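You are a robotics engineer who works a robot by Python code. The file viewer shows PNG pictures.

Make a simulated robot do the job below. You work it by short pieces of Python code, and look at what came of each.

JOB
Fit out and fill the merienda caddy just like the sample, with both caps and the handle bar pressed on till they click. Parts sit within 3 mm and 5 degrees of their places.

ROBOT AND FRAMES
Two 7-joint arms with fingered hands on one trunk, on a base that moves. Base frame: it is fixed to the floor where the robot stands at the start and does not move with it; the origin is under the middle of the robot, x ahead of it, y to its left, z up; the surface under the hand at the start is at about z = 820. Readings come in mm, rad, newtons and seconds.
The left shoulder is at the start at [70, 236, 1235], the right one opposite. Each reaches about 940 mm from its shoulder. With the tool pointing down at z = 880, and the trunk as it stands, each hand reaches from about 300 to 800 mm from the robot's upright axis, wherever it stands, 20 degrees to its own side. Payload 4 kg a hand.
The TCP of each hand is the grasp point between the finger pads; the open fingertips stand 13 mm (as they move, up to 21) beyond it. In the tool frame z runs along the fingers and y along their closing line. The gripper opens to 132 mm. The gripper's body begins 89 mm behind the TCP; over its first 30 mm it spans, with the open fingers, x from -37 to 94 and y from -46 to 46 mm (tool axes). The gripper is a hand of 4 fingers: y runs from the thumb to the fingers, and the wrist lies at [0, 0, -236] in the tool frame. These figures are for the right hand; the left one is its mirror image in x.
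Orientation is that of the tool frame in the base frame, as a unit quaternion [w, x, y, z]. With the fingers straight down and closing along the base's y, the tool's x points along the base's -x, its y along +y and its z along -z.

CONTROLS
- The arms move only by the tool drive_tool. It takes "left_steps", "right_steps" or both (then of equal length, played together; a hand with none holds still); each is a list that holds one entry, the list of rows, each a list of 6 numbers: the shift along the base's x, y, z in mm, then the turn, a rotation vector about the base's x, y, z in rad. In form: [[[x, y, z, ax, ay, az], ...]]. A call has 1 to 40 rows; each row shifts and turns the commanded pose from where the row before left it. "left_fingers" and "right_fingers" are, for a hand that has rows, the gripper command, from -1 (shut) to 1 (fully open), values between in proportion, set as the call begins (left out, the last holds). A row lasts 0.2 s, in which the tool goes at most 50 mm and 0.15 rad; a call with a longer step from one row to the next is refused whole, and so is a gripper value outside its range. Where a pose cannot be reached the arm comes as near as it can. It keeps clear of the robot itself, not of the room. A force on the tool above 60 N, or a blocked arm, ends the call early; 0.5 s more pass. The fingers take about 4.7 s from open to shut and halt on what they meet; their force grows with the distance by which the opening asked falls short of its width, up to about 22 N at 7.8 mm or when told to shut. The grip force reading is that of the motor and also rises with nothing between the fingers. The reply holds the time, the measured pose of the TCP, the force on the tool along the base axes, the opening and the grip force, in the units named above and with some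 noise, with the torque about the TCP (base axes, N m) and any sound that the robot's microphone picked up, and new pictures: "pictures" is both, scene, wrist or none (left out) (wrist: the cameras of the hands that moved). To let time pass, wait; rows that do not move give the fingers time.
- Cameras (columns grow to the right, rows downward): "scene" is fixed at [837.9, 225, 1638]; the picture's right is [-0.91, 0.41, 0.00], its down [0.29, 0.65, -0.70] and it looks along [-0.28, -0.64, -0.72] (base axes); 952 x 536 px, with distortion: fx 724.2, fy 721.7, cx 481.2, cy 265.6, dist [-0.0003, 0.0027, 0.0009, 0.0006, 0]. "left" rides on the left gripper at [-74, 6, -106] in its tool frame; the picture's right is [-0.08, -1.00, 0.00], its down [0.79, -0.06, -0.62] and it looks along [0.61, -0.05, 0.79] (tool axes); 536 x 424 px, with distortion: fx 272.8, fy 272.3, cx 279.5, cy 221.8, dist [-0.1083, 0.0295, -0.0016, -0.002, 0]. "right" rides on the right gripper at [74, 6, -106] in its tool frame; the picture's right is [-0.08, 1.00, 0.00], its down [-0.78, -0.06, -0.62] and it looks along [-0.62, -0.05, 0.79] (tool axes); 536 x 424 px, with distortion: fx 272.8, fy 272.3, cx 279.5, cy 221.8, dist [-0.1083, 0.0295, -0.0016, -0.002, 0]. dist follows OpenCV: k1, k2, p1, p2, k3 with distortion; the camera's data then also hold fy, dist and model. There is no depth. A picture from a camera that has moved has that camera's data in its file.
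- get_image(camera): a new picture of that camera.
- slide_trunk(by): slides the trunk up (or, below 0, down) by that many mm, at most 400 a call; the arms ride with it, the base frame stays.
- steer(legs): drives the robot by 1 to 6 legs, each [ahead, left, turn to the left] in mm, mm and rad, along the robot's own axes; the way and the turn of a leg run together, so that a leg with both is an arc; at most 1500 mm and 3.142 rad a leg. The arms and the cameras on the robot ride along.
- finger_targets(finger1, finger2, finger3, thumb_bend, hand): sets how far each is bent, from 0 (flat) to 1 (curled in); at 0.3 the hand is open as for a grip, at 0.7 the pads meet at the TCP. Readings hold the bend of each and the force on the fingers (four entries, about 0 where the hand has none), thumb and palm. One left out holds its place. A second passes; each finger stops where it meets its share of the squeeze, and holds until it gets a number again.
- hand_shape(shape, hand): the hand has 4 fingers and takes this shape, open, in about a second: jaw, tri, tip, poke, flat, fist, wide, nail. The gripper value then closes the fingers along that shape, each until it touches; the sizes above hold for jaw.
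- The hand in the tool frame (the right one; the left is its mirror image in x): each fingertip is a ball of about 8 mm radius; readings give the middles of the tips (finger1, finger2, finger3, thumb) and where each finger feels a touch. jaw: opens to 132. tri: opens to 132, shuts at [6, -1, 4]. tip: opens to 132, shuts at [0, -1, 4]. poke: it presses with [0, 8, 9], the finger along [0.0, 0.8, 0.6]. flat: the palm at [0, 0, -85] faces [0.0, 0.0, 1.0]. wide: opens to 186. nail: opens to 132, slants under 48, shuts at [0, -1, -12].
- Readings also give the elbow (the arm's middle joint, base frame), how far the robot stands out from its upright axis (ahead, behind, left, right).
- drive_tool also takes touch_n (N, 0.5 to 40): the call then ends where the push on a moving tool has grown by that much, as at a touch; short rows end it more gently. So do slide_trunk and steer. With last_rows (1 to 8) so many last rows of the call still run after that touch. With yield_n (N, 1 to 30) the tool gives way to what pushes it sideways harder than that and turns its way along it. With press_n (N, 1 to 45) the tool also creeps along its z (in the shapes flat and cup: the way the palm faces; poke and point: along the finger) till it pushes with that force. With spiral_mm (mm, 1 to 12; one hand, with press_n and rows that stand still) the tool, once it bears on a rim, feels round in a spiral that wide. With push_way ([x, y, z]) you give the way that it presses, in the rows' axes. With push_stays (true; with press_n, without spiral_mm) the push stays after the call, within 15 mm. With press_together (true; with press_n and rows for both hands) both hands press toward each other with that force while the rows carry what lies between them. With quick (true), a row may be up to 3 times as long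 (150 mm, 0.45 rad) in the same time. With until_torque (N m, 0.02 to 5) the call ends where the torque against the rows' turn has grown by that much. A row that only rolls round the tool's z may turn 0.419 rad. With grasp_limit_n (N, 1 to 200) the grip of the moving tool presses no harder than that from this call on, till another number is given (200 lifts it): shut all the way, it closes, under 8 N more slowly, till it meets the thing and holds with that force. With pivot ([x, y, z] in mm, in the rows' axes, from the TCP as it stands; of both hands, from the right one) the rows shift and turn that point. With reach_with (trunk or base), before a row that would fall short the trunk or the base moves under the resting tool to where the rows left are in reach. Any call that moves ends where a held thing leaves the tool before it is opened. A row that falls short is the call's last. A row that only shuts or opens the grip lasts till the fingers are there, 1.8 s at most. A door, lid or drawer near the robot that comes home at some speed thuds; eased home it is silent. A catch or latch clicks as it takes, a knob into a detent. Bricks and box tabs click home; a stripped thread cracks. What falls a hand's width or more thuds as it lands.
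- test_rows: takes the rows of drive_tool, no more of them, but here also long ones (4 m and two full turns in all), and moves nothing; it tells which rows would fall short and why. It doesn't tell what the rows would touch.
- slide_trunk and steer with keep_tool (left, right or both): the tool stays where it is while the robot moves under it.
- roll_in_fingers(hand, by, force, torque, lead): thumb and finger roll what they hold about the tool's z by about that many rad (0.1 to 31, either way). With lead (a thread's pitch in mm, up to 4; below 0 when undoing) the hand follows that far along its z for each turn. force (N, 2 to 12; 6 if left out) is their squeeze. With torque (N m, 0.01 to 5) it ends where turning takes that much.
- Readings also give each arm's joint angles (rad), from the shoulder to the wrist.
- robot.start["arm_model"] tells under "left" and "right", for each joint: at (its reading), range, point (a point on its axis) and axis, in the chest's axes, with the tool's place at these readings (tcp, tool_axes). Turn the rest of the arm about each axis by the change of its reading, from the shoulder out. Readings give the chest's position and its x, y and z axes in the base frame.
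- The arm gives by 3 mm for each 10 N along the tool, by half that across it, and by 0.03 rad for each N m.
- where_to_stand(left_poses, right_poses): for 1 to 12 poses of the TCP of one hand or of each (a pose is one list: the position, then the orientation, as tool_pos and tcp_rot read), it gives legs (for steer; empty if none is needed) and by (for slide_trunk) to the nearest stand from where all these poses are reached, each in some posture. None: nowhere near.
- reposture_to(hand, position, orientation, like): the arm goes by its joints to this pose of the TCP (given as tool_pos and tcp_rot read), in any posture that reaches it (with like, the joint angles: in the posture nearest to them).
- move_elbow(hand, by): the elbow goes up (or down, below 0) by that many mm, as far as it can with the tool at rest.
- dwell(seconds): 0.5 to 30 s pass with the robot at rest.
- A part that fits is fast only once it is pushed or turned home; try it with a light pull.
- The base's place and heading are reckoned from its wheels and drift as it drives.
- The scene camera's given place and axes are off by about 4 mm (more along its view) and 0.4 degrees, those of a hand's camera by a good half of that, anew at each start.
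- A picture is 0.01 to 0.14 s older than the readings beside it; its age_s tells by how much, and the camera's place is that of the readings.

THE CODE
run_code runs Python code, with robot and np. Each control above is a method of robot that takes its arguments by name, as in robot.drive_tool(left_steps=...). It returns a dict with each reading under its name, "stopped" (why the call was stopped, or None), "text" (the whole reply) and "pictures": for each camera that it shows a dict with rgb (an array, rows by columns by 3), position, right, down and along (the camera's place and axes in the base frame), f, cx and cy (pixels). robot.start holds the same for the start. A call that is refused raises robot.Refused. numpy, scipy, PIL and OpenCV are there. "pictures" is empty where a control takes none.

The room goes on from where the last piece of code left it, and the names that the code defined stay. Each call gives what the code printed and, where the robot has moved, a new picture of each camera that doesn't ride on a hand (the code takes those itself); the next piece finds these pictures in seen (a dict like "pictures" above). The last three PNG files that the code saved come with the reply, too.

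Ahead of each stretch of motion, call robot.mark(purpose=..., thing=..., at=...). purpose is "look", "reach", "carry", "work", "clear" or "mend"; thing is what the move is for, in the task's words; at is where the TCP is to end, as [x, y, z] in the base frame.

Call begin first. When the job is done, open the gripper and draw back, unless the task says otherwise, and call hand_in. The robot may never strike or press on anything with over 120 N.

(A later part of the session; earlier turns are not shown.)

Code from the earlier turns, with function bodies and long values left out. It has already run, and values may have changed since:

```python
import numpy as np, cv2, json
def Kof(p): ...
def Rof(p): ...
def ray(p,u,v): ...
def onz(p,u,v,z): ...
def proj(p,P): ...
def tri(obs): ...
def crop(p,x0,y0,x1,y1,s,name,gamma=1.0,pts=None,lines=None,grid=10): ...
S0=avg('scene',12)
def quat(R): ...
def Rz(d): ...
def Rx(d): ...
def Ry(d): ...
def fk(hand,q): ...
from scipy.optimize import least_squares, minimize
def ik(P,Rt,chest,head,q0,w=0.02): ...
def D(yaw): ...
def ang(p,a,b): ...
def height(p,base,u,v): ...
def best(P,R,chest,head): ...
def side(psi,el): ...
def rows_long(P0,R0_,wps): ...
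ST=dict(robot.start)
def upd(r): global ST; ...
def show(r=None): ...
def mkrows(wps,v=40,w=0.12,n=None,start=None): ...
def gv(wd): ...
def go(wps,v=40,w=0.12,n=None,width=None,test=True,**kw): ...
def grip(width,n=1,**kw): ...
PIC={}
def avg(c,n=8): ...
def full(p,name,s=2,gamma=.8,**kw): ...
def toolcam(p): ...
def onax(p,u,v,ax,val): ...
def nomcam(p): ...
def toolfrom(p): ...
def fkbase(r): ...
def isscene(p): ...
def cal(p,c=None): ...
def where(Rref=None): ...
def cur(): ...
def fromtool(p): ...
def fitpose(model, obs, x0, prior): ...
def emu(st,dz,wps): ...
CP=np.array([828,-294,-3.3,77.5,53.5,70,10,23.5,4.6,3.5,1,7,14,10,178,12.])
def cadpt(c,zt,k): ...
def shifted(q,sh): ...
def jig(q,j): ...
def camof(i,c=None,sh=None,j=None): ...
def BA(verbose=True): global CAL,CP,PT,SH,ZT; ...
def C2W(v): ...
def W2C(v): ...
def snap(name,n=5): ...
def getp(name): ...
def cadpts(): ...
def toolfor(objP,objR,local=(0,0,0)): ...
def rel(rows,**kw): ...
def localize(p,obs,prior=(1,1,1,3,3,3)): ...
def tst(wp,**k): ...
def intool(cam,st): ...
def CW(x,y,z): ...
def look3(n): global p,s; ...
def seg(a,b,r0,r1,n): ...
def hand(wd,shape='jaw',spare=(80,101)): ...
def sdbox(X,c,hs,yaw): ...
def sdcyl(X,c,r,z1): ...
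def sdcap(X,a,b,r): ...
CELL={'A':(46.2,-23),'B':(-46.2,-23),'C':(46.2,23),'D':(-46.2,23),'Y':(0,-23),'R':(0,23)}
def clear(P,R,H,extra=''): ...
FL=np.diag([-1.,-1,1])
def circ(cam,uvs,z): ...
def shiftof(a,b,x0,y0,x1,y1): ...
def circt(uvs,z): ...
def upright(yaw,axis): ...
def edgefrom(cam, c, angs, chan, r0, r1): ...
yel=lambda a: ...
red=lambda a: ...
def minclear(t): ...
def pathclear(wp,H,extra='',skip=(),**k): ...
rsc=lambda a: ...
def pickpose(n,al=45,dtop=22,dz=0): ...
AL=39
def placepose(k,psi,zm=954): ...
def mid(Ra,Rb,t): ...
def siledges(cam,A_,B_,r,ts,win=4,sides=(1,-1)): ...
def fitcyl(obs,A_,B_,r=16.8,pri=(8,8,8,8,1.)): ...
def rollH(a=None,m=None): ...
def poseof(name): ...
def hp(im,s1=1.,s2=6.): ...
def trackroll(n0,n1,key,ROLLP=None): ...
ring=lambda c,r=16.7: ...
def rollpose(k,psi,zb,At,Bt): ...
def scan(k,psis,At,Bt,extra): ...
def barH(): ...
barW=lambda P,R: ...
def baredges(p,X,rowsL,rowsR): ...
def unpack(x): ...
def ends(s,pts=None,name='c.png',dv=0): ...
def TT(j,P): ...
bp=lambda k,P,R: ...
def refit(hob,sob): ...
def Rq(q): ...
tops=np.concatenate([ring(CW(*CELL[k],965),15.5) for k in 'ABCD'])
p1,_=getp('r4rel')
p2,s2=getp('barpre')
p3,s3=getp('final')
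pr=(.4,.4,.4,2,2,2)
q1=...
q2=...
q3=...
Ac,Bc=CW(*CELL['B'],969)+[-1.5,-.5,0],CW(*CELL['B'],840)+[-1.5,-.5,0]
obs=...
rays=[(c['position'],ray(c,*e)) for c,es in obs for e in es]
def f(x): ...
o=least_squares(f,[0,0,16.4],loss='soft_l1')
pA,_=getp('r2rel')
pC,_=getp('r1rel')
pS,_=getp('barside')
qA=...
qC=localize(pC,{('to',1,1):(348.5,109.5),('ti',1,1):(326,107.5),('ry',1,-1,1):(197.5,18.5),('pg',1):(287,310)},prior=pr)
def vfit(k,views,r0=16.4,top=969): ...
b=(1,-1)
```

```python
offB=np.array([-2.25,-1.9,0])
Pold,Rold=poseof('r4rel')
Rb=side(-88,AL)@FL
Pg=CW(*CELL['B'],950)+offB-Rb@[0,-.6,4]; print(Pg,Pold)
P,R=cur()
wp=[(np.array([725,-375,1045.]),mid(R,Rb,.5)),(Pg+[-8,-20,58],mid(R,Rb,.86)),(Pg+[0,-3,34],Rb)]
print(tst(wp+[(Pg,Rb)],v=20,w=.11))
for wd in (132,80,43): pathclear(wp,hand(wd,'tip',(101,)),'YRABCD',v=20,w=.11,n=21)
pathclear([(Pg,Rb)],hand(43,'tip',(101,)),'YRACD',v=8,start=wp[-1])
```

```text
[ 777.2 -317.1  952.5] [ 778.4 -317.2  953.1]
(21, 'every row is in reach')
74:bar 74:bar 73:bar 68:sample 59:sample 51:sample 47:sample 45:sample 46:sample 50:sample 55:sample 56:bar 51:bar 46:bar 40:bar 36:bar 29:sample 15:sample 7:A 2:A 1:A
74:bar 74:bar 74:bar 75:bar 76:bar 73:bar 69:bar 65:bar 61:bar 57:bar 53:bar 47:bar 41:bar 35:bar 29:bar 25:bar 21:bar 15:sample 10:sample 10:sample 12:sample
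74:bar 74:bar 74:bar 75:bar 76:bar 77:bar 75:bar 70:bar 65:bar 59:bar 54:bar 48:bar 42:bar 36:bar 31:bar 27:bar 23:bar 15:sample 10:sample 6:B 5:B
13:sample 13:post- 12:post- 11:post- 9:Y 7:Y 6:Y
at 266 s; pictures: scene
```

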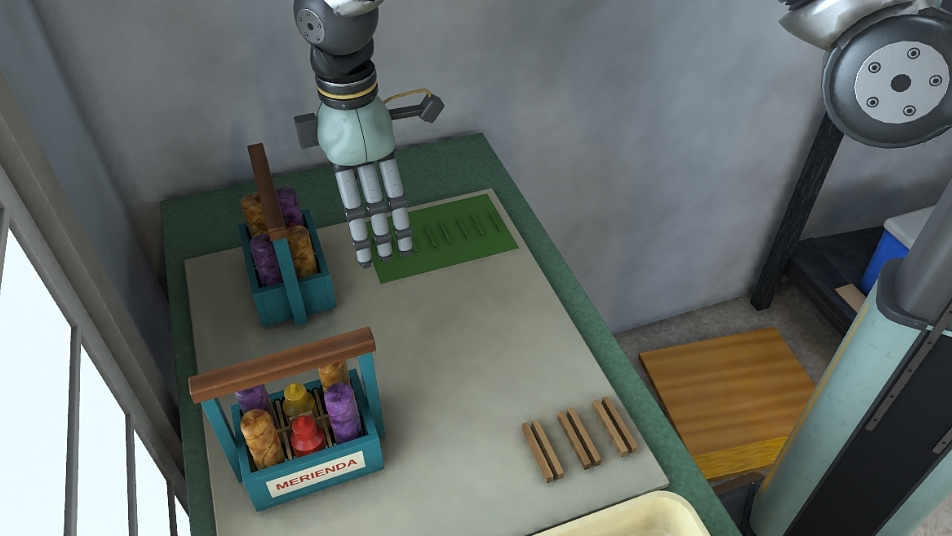

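```python
wp=[(np.array([728,-372,1048.]),mid(R,Rb,.45)),(Pg+[-6,-15,58],mid(R,Rb,.78)),(Pg+[0,-2,34],Rb)]
print(tst(wp+[(Pg,Rb)],v=20,w=.11))
c=[pathclear(wp,hand(wd,'tip',(101,)),'YRABCD',v=20,w=.11,n=22) for wd in (70,43)]
assert min(c)>=4
robot.mark(purpose='mend',thing='golden roll',at=[float(x) for x in Pg])
r=upd(robot.hand_shape(shape='tip',hand='right'))
r=go(wp,v=20,w=.11,n=22,width=43)
P,R=where(Rb)
p,s=snap('m1')
full(p,'a.png',pts=cadpts()); crop(s,230,240,430,440,5,'c.png',.8,grid=20)
```

```text
(21, 'every row is in reach')
74:bar 74:bar 74:bar 75:bar 75:bar 71:bar 66:bar 61:bar 55:bar 49:bar 43:bar 35:bar 26:bar 19:bar 14:bar 11:bar 10:bar 10:bar 10:bar 12:post- 13:post- 13:post-
74:bar 74:bar 74:bar 75:bar 75:bar 76:bar 71:bar 65:bar 59:bar 52:bar 45:bar 37:bar 30:bar 23:bar 18:bar 15:bar 13:bar 12:bar 11:B 8:B 6:B 5:B
t 271.1 stop: None | P [775.1, -321.3, 986.0] q [-0.299, 0.647, -0.629, -0.31] F [-1.1, 0.5, 0.4] T [0.03, 0.03, -0.01] w 42.9 g 0.1
   tips [[22.3, 101.6, -11.7], [-0.4, 29.0, 5.2], [-23.5, 101.4, -11.2], [0.6, -32.1, 3.8]] ff [0.1, 0.0, 0.0, 0.0, 0.1, 0.0] q [0.674, 1.747, -1.618, 1.047, 0.096, 1.347, -0.595] chest [79.6, -2.1, 1317.5]
   extra {"right joints allow a turn about the tool's z of": [4.538, -3.142]}
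world TCP [ 775.1 -321.3  986. ] [0.02, 0.18, -0.3]
at 271 s; pictures: scene, a.png, c.png
```

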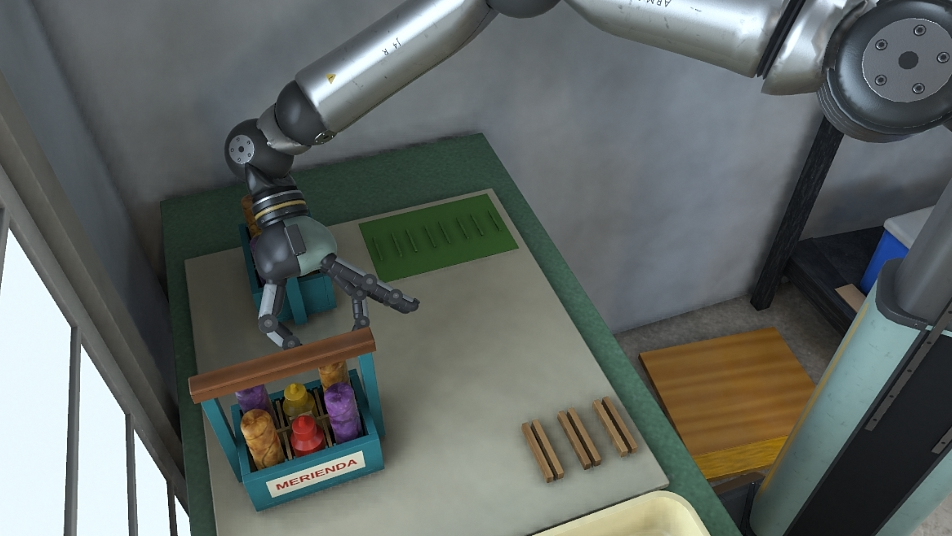

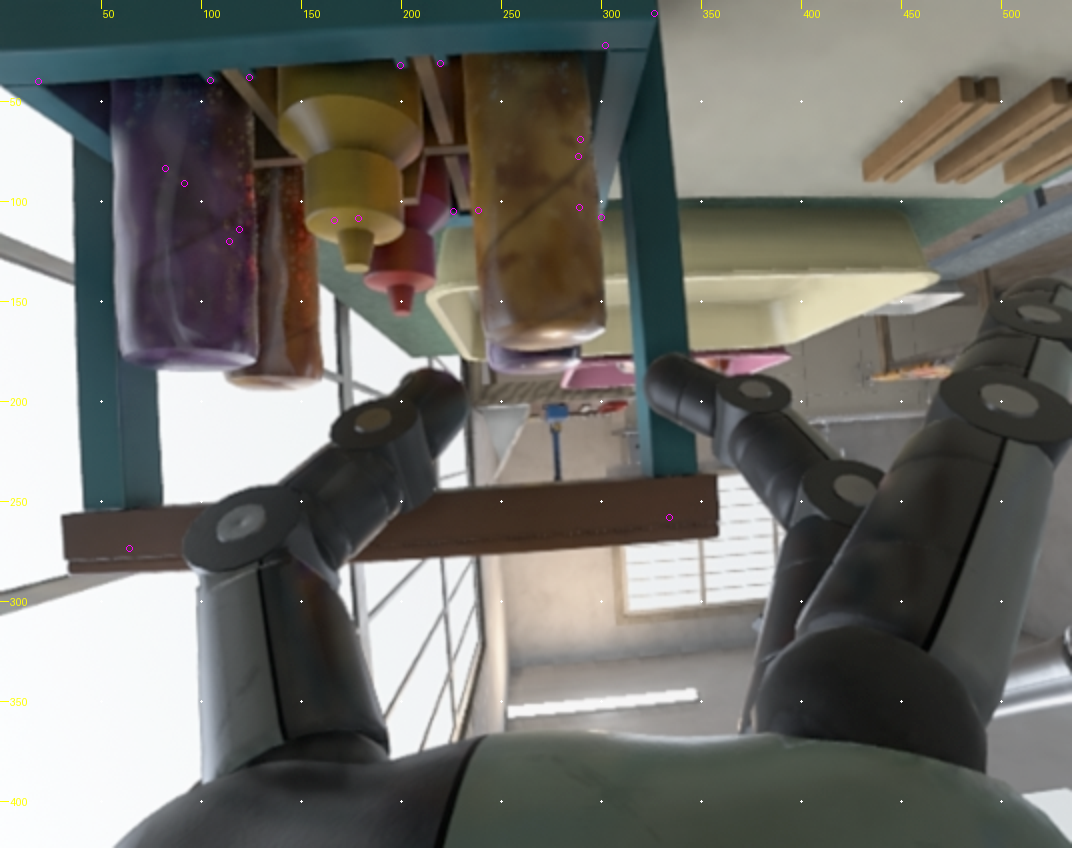

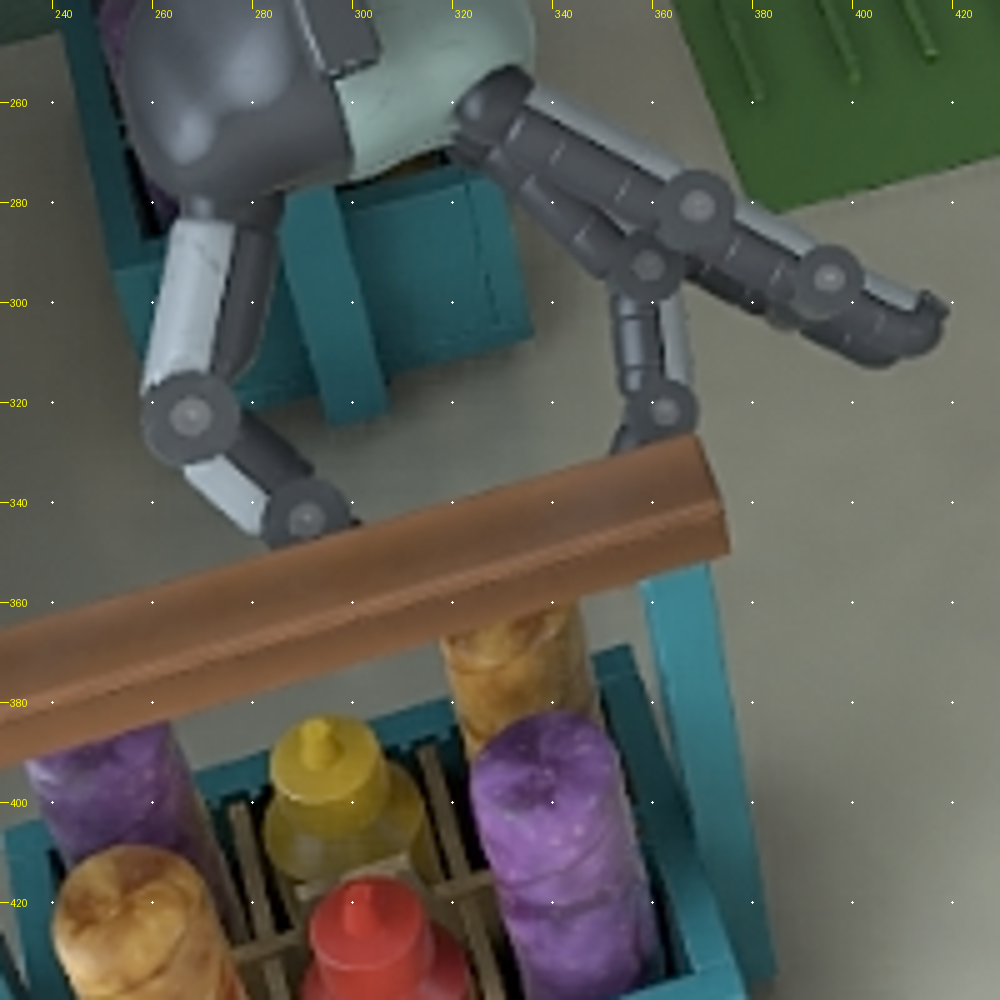

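```python
Pg=np.array([777.2,-318.0,951.8])
r=go([(Pg+[0,-1,20],Rb),(Pg,Rb)],v=7)
P,R=where(Rb)
p,s=snap('m2',8)
full(p,'a.png',pts=cadpts()); crop(s,260,300,410,440,7,'c.png',.8,grid=20,pts=ring(CW(*CELL['B'],965),15.5))
```

```text
t 272.8 stop: None | P [778.3, -315.6, 950.2] q [-0.3, 0.65, -0.625, -0.312] F [0.0, -0.3, 0.7] T [-0.02, 0.01, 0.0] w 42.9 g 0.1
   tips [[22.3, 101.6, -11.7], [-0.4, 29.0, 5.2], [-23.5, 101.4, -11.2], [0.6, -32.1, 3.8]] ff [0.0, 0.0, 0.0, 0.0, 0.0, 0.0] q [0.988, 1.66, -1.943, 0.953, 0.08, 1.356, -0.642] chest [79.3, -2.1, 1317.5]
   extra {"right joints allow a turn about the tool's z of": [4.189, -2.793]}
world TCP [ 778.3 -315.6  950.2] [0.28, 0.01, 0.25]
at 273 s; pictures: scene, a.png, c.png
```

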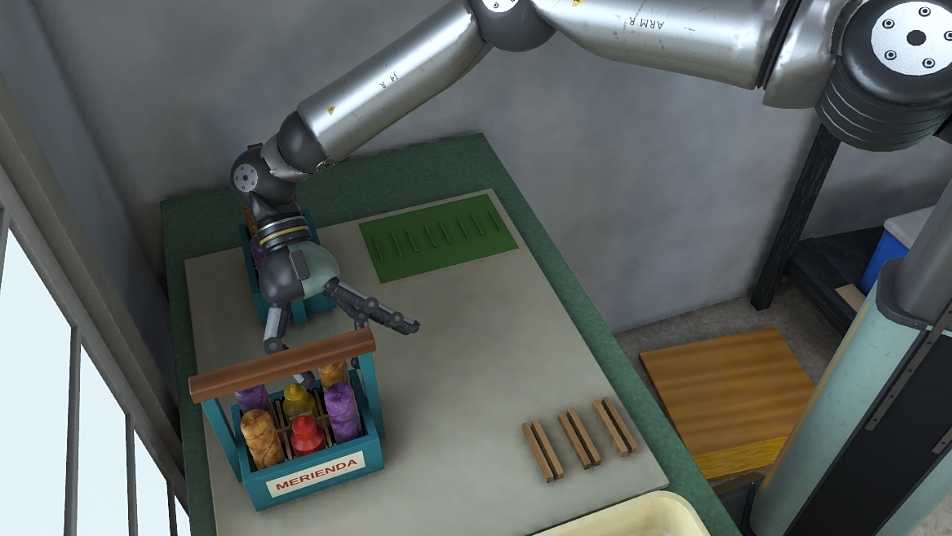

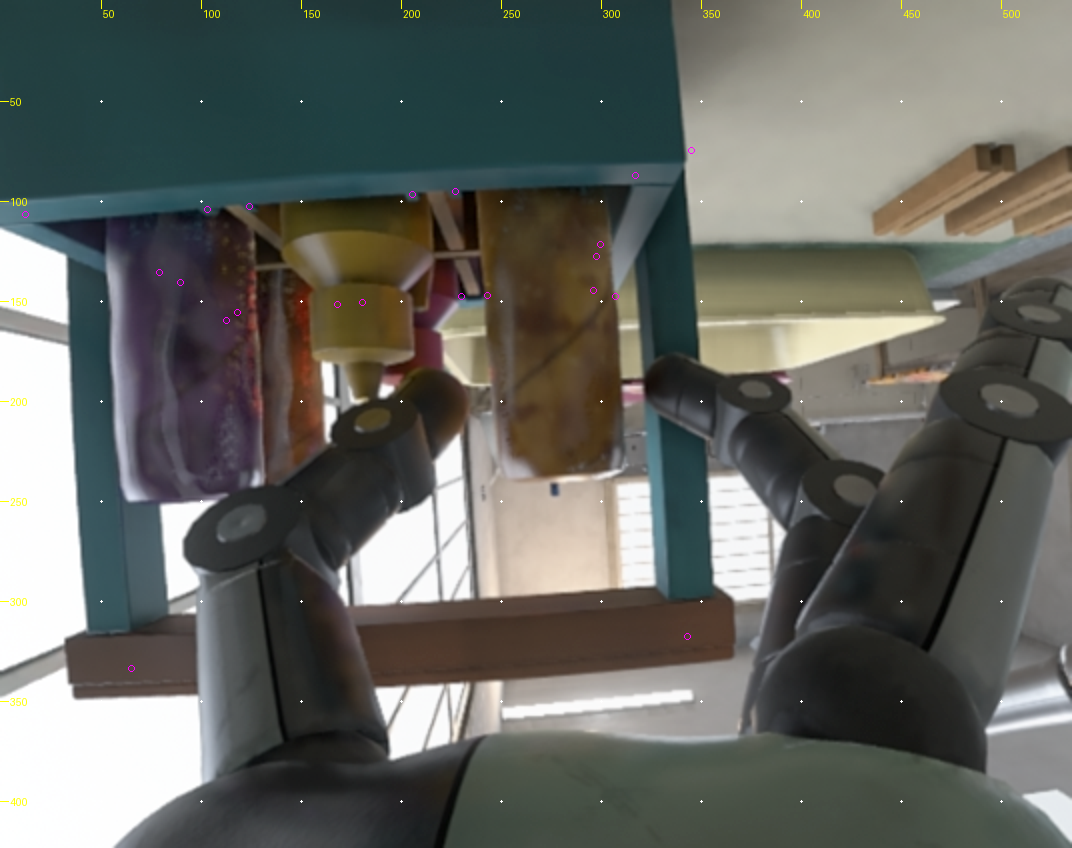

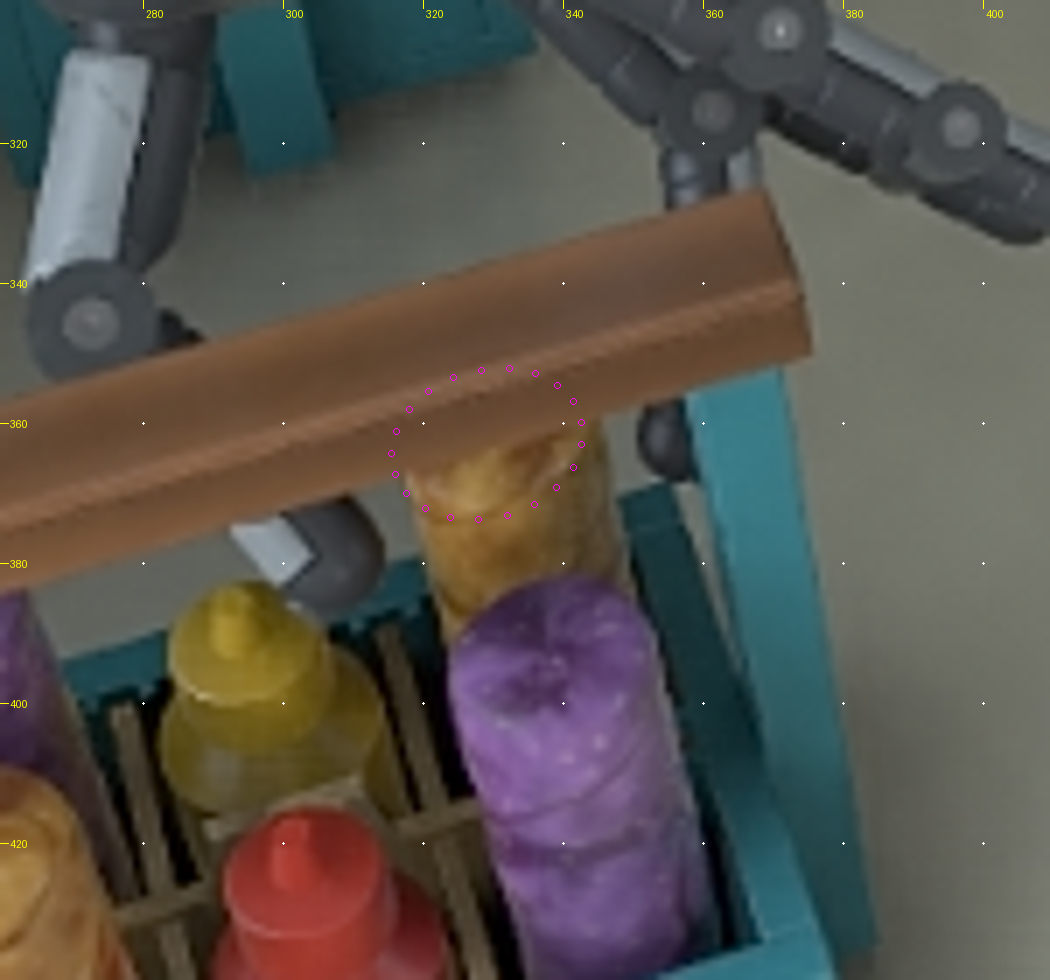

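```python
Pm2,Rm2=cur()
r=grip(0,n=3,grasp_limit_n=11)
ff=r['right_finger forces']
assert 26.5<r['right_gripper_width']<33 and ff[1]>7 and ff[4]>7
p,s=snap('m3',5)
r=rel([[0,0,2],[.7,.6,1.5],[.9,.7,.5]])
P,R=where(Rm2); print(P-Pm2)
p,s=snap('m4',8)
full(p,'a.png',pts=cadpts()); crop(s,260,300,410,440,7,'c.png',.8,grid=20,pts=ring(CW(*CELL['B'],965),15.5))
for nm in ('m3','m4'):
    print(nm,'roll top',shiftof(PIC['m2'][0],PIC[nm][0],252,195,305,232),'low',shiftof(PIC['m2'][0],PIC[nm][0],246,105,300,165),'rim',shiftof(PIC['m2'][0],PIC[nm][0],310,72,346,112),'Y',shiftof(PIC['m2'][0],PIC[nm][0],130,90,230,170))
```

```text
t 274.7 stop: None | P [778.3, -315.7, 950.0] q [-0.3, 0.65, -0.625, -0.312] F [-0.8, -0.7, -0.3] T [-0.02, 0.0, 0.0] w 28.5 g 11.0
   tips [[22.5, 85.6, -0.1], [0.2, 21.2, 4.7], [-23.8, 83.0, 0.5], [-0.7, -24.1, 3.3]] ff [0.0, 9.3, 0.0, 0.1, 9.3, 0.0] q [0.984, 1.66, -1.941, 0.955, 0.08, 1.356, -0.641] chest [79.4, -2.2, 1317.5]
   extra {'right_mean force': [0.1, 0.03, 0.05], 'right_touch': [None, [0.5, 14.3, 4.8], None, [0.6, -16.8, 2.8]], "right joints allow a turn about the tool's z of": [4.189, -2.793]}
t 275.5 stop: None | P [778.9, -317.5, 954.0] q [-0.3, 0.649, -0.625, -0.313] F [-0.4, 0.3, -0.5] T [0.0, -0.01, 0.02] w 28.5 g 11.2
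   tips [[22.3, 77.8, 3.8], [0.2, 21.2, 4.7], [-22.8, 78.2, 3.2], [-0.7, -24.1, 3.3]] ff [0.0, 9.4, 0.0, 0.0, 9.4, 0.0] q [0.932, 1.663, -1.887, 0.958, 0.087, 1.356, -0.63] chest [79.4, -2.1, 1317.5]
   extra {'right_touch': [None, [-0.3, 14.9, 4.9], None, [-0.6, -16.6, 3.2]], "right joints allow a turn about the tool's z of": [4.363, -2.793]}
world TCP [ 778.9 -317.5  954. ] [0.11, 0.11, -0.04]
[ 0.6 -1.9  3.8]
m3 roll top (0.771, [-1.2000000476837158, 1.4500000476837158]) low (0.963, [-0.949999988079071, 0.2800000011920929]) rim (0.998, [0.05999999865889549, 0.5400000214576721]) Y (0.992, [0.18000000715255737, 0.5600000023841858])
m4 roll top (0.854, [-0.8299999833106995, 1.5099999904632568]) low (0.947, [-0.7400000095367432, -0.5699999928474426]) rim (0.985, [1.0499999523162842, -7.070000171661377]) Y (0.954, [1.2999999523162842, -5.75])
at 276 s; pictures: scene, a.png, c.png
```

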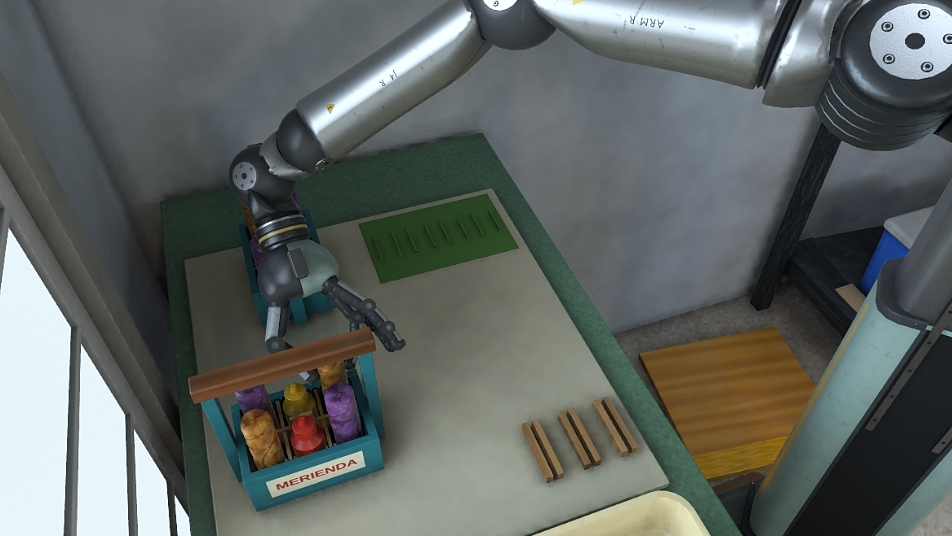

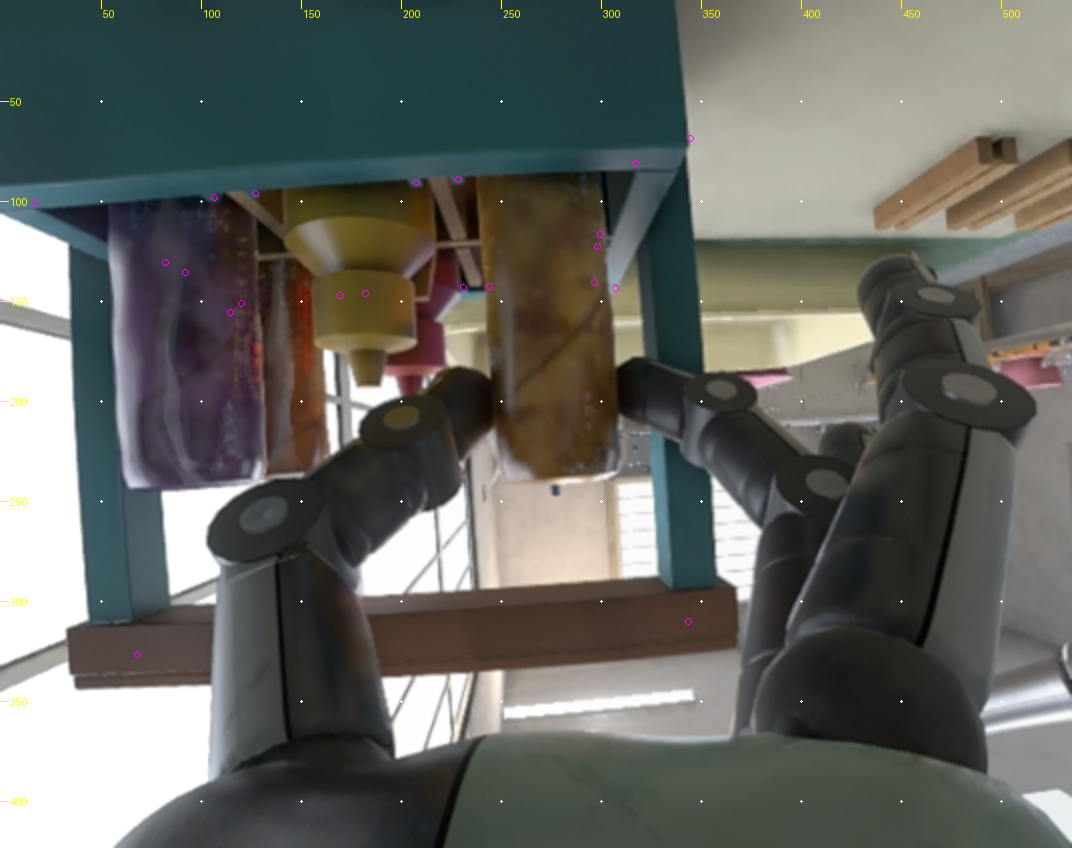

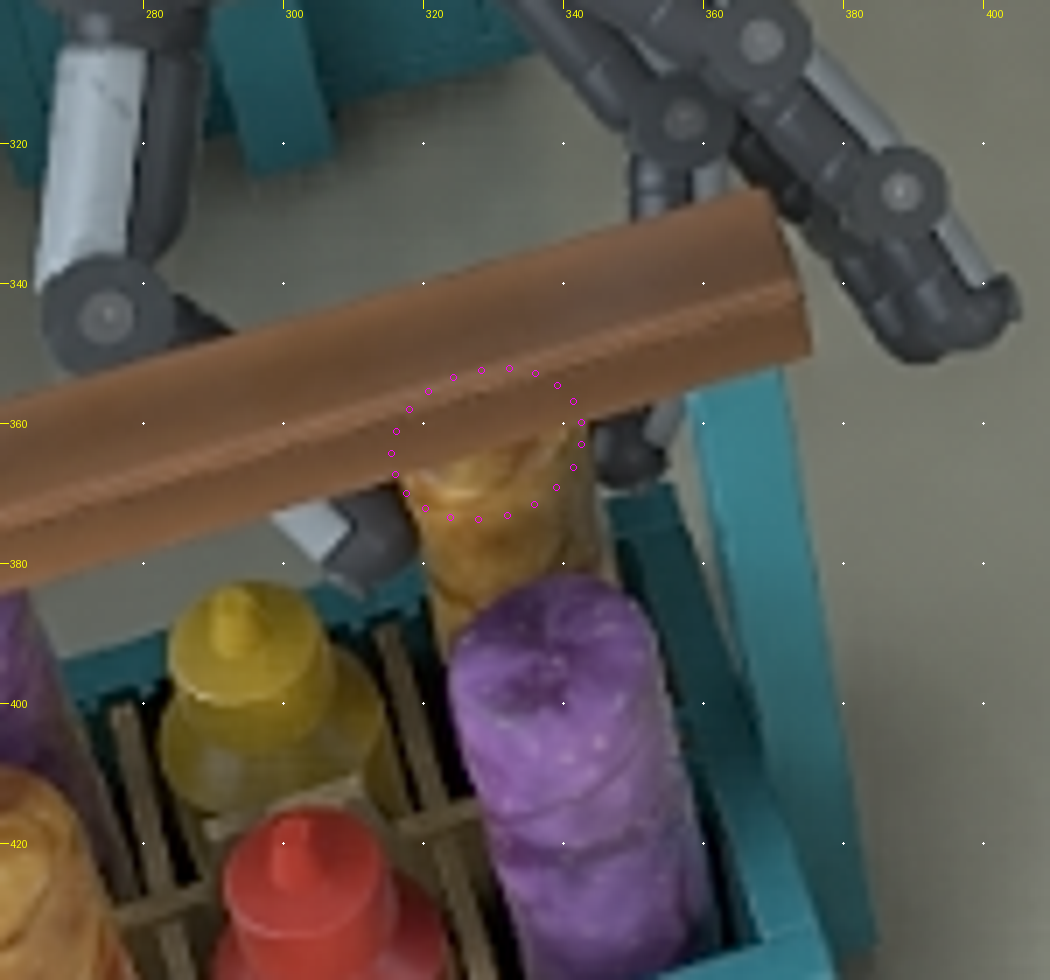

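```python
def cammove(n0,n1):
    c0,_=getp(n0); c1,_=getp(n1); P0_,R0_=poseof(n0)
    X=[cadpt(CP,ZT,k) for k in [('to',-1,-1),('ti',-1,-1),('ry',-1,-1,1),('ry',-1,1,-1),('ti',1,-1),('pt',1,0,-1),('pt',-1,0,-1)]]+[CW(0,-23,932),CW(-96,-11,1015),CW(96,-11,1015),np.array([500,-200,840.]),np.array([430,-50,950.])]
    U0=proj(c0,X); U0[-2]=(495,80); U0[-1]=(462,152); X[-2]=onz(c0,495,80,840); X[-1]=onz(c0,462,152,900); U1=proj(c1,X); XX=[];UU=[]
    g=lambda c:cv2.cvtColor(c['rgb'],cv2.COLOR_RGB2GRAY)
    out,st_,err=cv2.calcOpticalFlowPyrLK(g(c0),g(c1),U0.astype(np.float32).reshape(-1,1,2),U1.astype(np.float32).reshape(-1,1,2),winSize=(21,21),maxLevel=1,flags=cv2.OPTFLOW_USE_INITIAL_FLOW)
    out=out.reshape(-1,2); X=np.array(X)
    f=lambda j:np.r_[((proj(c0,TT(j,P0_)[1](X))-out)/.3).ravel(),j[3:]/.3]
    o=least_squares(f,np.zeros(6),loss='soft_l1'); print('hand moved',o.x.round(2).tolist(),'res',(np.median(np.abs(f(o.x)))*.3).round(2)); return o.x
cammove('m2','m4')
r=rel([[.1,.6,-1.3],[0,0,-1.3]])
P,R=where(Rm2); print(P-Pm2)
p,s=snap('m5',8); cammove('m2','m5')
print('roll low',shiftof(PIC['m4'][0],PIC['m5'][0],246,105,300,165))
```

```text
hand moved [0.92, -0.12, 3.21, 0.23, 0.17, 0.3] res 0.28
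t 276.2 stop: None | P [778.5, -314.5, 953.1] q [-0.3, 0.649, -0.625, -0.312] F [0.5, -0.2, -1.1] T [0.02, -0.01, 0.03] w 28.5 g 10.5
   tips [[22.3, 77.8, 3.8], [0.2, 21.2, 4.7], [-22.8, 78.2, 3.2], [-0.7, -24.1, 3.3]] ff [0.1, 9.5, 0.1, 0.1, 9.4, 0.0] q [0.93, 1.663, -1.883, 0.963, 0.089, 1.351, -0.63] chest [79.5, -2.1, 1317.5]
   extra {'right_touch': [None, [-0.5, 14.6, 4.9], None, [-0.3, -16.3, 2.8]], "right joints allow a turn about the tool's z of": [4.363, -2.793]}
world TCP [ 778.5 -314.5  953.1] [0.03, 0.04, -0.07]
[0.2 1.1 2.9]
hand moved [0.95, 1.93, 1.91, 0.46, 0.18, 0.56] res 0.43
roll low (0.957, [-0.05000000074505806, 0.41999998688697815])
at 276 s; pictures: scene
```

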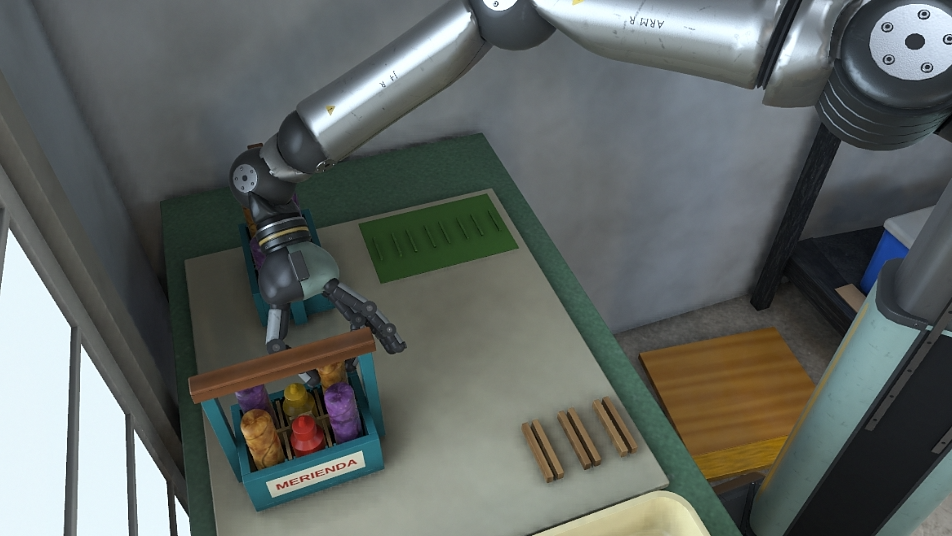

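```python
r=rel([[.7,.2,-.7],[0,0,-1],[0,0,-1],[0,0,-.8],[0,0,-.6]],touch_n=1.8)
P,R=where(Rm2); print(P-Pm2)
p,s=snap('m6',8); cammove('m2','m6')
print('roll low',shiftof(PIC['m5'][0],PIC['m6'][0],246,105,300,165))
print(clear(P,R,hand(39,'tip',(88,101)),'YRACD'))
```

```text
t 277.8 stop: stopped in row 5 (right hand): the force on the tool changed by as much as was asked; the commanded pose now lies on the row's line, as far along as the tool got | P [779.6, -315.1, 951.2] q [-0.3, 0.649, -0.625, -0.312] F [-0.2, -0.1, 1.6] T [0.0, 0.0, 0.01] w 28.5 g 11.4
   tips [[22.3, 77.8, 3.8], [0.2, 21.2, 4.7], [-22.8, 78.2, 3.2], [-0.7, -24.1, 3.3]] ff [0.1, 9.5, 0.0, 0.0, 9.6, 0.1] q [0.993, 1.651, -1.944, 0.946, 0.079, 1.356, -0.639] chest [79.2, -2.0, 1317.5]
   extra {'right_touch': [None, [-0.7, 14.9, 4.8], None, [0.1, -17.0, 2.9]], "right joints allow a turn about the tool's z of": [4.189, -2.793], 'stopped in row 5 (right hand)': "the force on the tool changed by as much as was asked; the commanded pose now lies on the row's line, as far along as the tool got"}
world TCP [ 779.6 -315.1  951.2] [0.03, 0.04, -0.07]
[1.3 0.5 1. ]
hand moved [2.42, 1.47, -0.59, 0.33, -0.05, 0.27] res 0.28
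roll low (0.964, [-0.11999999731779099, 1.0800000429153442])
(4.9, 'Y')
at 278 s; pictures: scene
```

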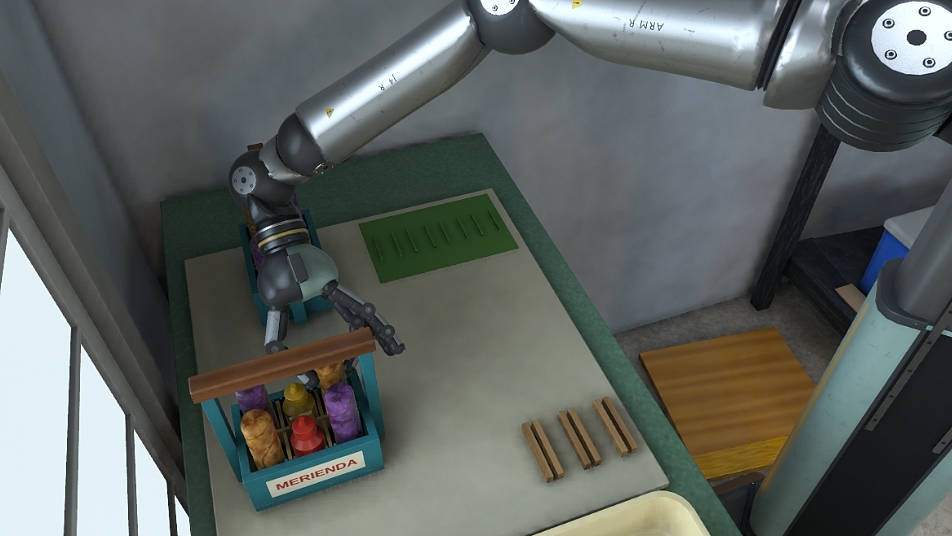

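```python
Pend=np.array([680,-400,1060.])
robot.mark(purpose='clear',thing='golden roll',at=[float(x) for x in Pend])
r=grip(40,n=2)
p,s=snap('m7',8)
full(p,'a.png',pts=cadpts()); crop(s,260,300,410,440,7,'c.png',.8,grid=20,pts=ring(CW(*CELL['B'],965),15.5))
sh=shiftof(PIC['m2'][1],s,322,369,343,381); print(sh)
c0=CW(*CELL['B'],958)+[0,12,0]; u=proj(s,c0)[0]; print('roll moved',onz(s,u[0]+sh[1][0],u[1]+sh[1][1],958)-c0)
print('in hand cam: roll',shiftof(PIC['m2'][0],PIC['m7'][0],246,105,300,165),'Y',shiftof(PIC['m2'][0],PIC['m7'][0],130,90,230,170))
P,R=cur(); Re=mid(R,D(87),.7)
wp=[(P+[0,-1,34],R),(P+[-3,-18,56],mid(R,Re,.4)),(P+[-40,-45,80],mid(R,Re,.8)),(Pend,Re)]
print(tst(wp,v=16,w=.1)); pathclear(wp,hand(ST['right_gripper_width'],'tip',(101,)),'YRABCD',v=16,w=.1)
```

```text
t 279.5 stop: None | P [779.6, -314.9, 950.9] q [-0.3, 0.649, -0.625, -0.312] F [-0.9, -0.1, -0.4] T [-0.02, 0.0, -0.01] w 40.3 g 0.1
   tips [[23.9, 100.7, -11.4], [-0.2, 27.9, 4.5], [-23.0, 100.2, -10.9], [-0.2, -29.0, 3.6]] ff [0.1, 0.0, 0.0, 0.1, 0.1, 0.0] q [0.993, 1.651, -1.944, 0.946, 0.079, 1.356, -0.639] chest [79.3, -2.1, 1317.5]
   extra {'right_mean force': [0.16, -0.05, 0.67], "right joints allow a turn about the tool's z of": [4.189, -2.793]}
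(0.892, [-2.0199999809265137, 1.899999976158142])
roll moved [2.9 1.6 0. ]
in hand cam: roll (0.982, [-0.9200000166893005, 1.840000033378601]) Y (0.953, [3.430000066757202, 0.11999999731779099])
(15, 'every row is in reach')
3:B 3:B 3:B 5:B 12:B 16:bar 24:bar 34:bar 44:bar 53:bar 63:bar 74:bar 84:bar 93:bar 99:bar
at 279 s; pictures: scene, a.png, c.png
```

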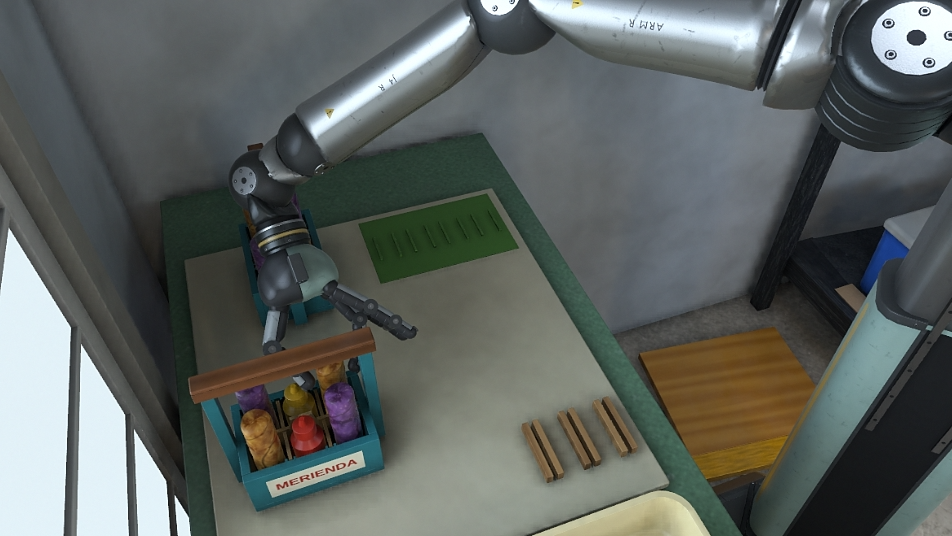

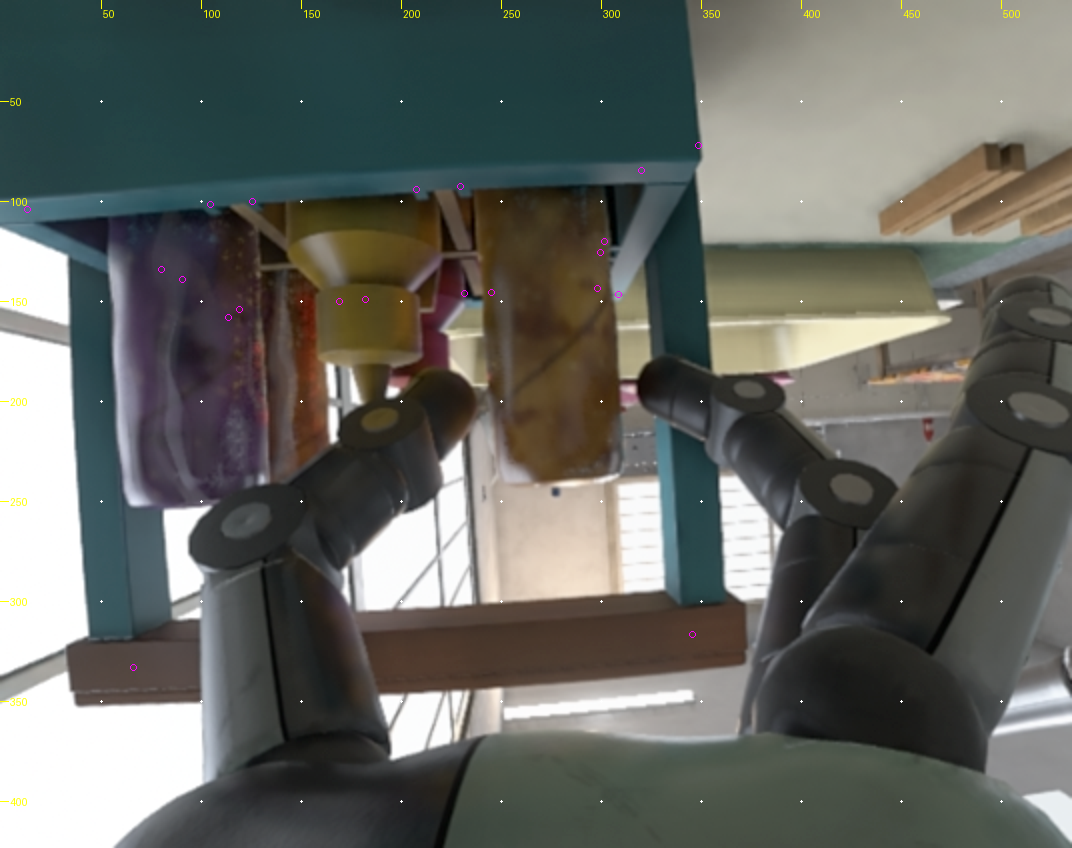

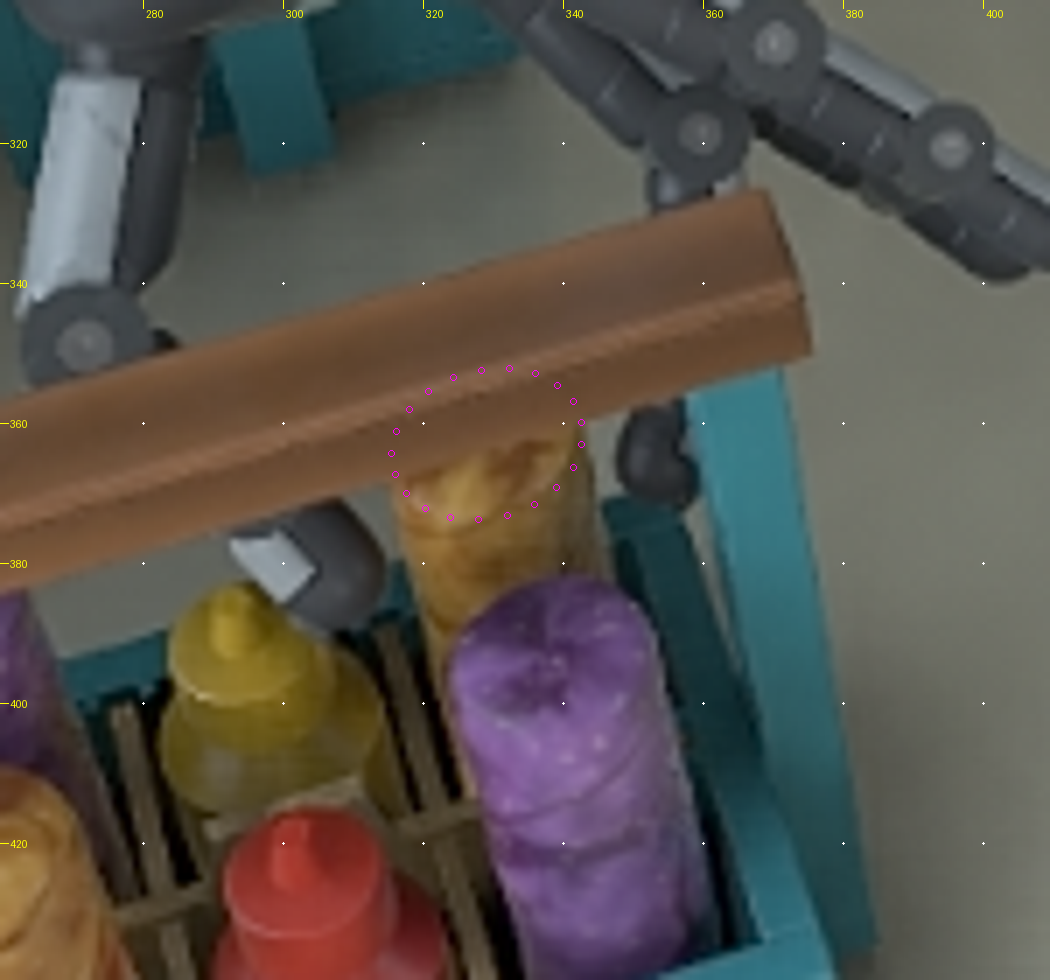

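```python
wp1=[(P+[0,-1,34],R),(P+[-3,-18,56],mid(R,Re,.4)),(P+[-22,-34,72],mid(R,Re,.65))]
assert pathclear(wp1,hand(40.3,'tip',(101,)),'YRABCD',v=14,w=.1)>=2
r=go(wp1,v=14,w=.1)
Pend=np.array([640,-400,1050.]); Re=mid(R,D(87),.9)
robot.mark(purpose='clear',thing='golden roll',at=[float(x) for x in Pend])
wp2=[(Pend,Re)]
assert min(pathclear(wp2,hand(wd,'tip',(101,)),'YRABCD',v=14,w=.1) for wd in (40,132))>=12
r=go(wp2,v=14,w=.1,n=16,width=132)
p,s=snap('final2',8)
crop(s,160,130,420,520,3,'b.png',.8,grid=50); crop(s,180,315,395,520,5,'c.png',.8,grid=50,pts=tops); full(p,'a.png')
F0=PIC['final'][1]
print('caddy',shiftof(S0,s,250,462,386,512),'sample',shiftof(F0,s,235,140,340,325))
print('bar',shiftof(F0,s,184,368,215,394),shiftof(F0,s,350,320,380,346),'B',shiftof(PIC['m7'][1],s,320,369,343,381))
for nm,b_ in {'A':(234,392,272,408),'C':(238,405,285,465),'D':(326,384,362,440),'R':(290,412,325,455),'Y':(282,392,314,414)}.items(): print(nm,shiftof(F0,s,*b_))
```

```text
3:B 3:B 3:B 3:B 8:B 13:sample 18:bar 26:bar 33:bar 36:bar
t 281.8 stop: None | P [757.7, -348.4, 1020.5] q [0.166, -0.686, 0.687, 0.173] F [0.1, 0.3, -0.8] T [0.03, -0.02, 0.01] w 40.3 g 0.0
   tips [[23.9, 101.4, -12.2], [-0.2, 27.9, 4.5], [-22.9, 99.7, -10.2], [-0.2, -29.0, 3.6]] ff [0.0, 0.2, 0.1, 0.0, 0.0, 0.0] q [0.072, 2.08, -1.189, 1.403, -0.023, 1.019, -0.618] chest [79.3, -1.8, 1317.5]
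   extra {"right joints allow a turn about the tool's z of": [4.538, -3.316]}
37:B 38:B 42:B 50:B 57:bar 63:bar 70:bar 78:bar 87:bar 97:bar 107:bar 112:bar
35:bar 37:bar 42:bar 48:bar 54:B 59:B 66:B 74:B 82:bar 89:bar 95:bar 99:bar
t 285.4 stop: None | P [640.3, -399.9, 1051.2] q [0.03, -0.691, 0.721, 0.034] F [-0.2, -0.7, -0.1] T [-0.03, 0.0, 0.01] w 131.5 g 0.1
   tips [[23.9, 101.4, -12.2], [0.7, 73.5, 5.2], [-23.4, 101.1, -9.5], [0.6, -76.1, 3.4]] ff [0.0, 0.0, 0.1, 0.1, 0.0, 0.0] q [0.038, 2.466, -1.328, 1.916, -0.145, 0.621, -0.702] chest [79.9, -1.9, 1318.2]
   extra {"right joints allow a turn about the tool's z of": [4.014, -2.618]}
caddy (0.979, [0.05000000074505806, 0.18000000715255737]) sample (0.866, [-0.05999999865889549, -0.15000000596046448])
bar (0.999, [-0.009999999776482582, 0.009999999776482582]) (0.999, [0.029999999329447746, -0.029999999329447746]) B (0.989, [-0.05000000074505806, 0.11999999731779099])
A (0.992, [-0.019999999552965164, 0.009999999776482582])
C (0.999, [-0.0, -0.0])
D (0.976, [-0.019999999552965164, 0.03999999910593033])
R (0.997, [0.009999999776482582, 0.0])
Y (0.999, [-0.019999999552965164, -0.029999999329447746])
at 285 s; pictures: scene, b.png, c.png, a.png
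```

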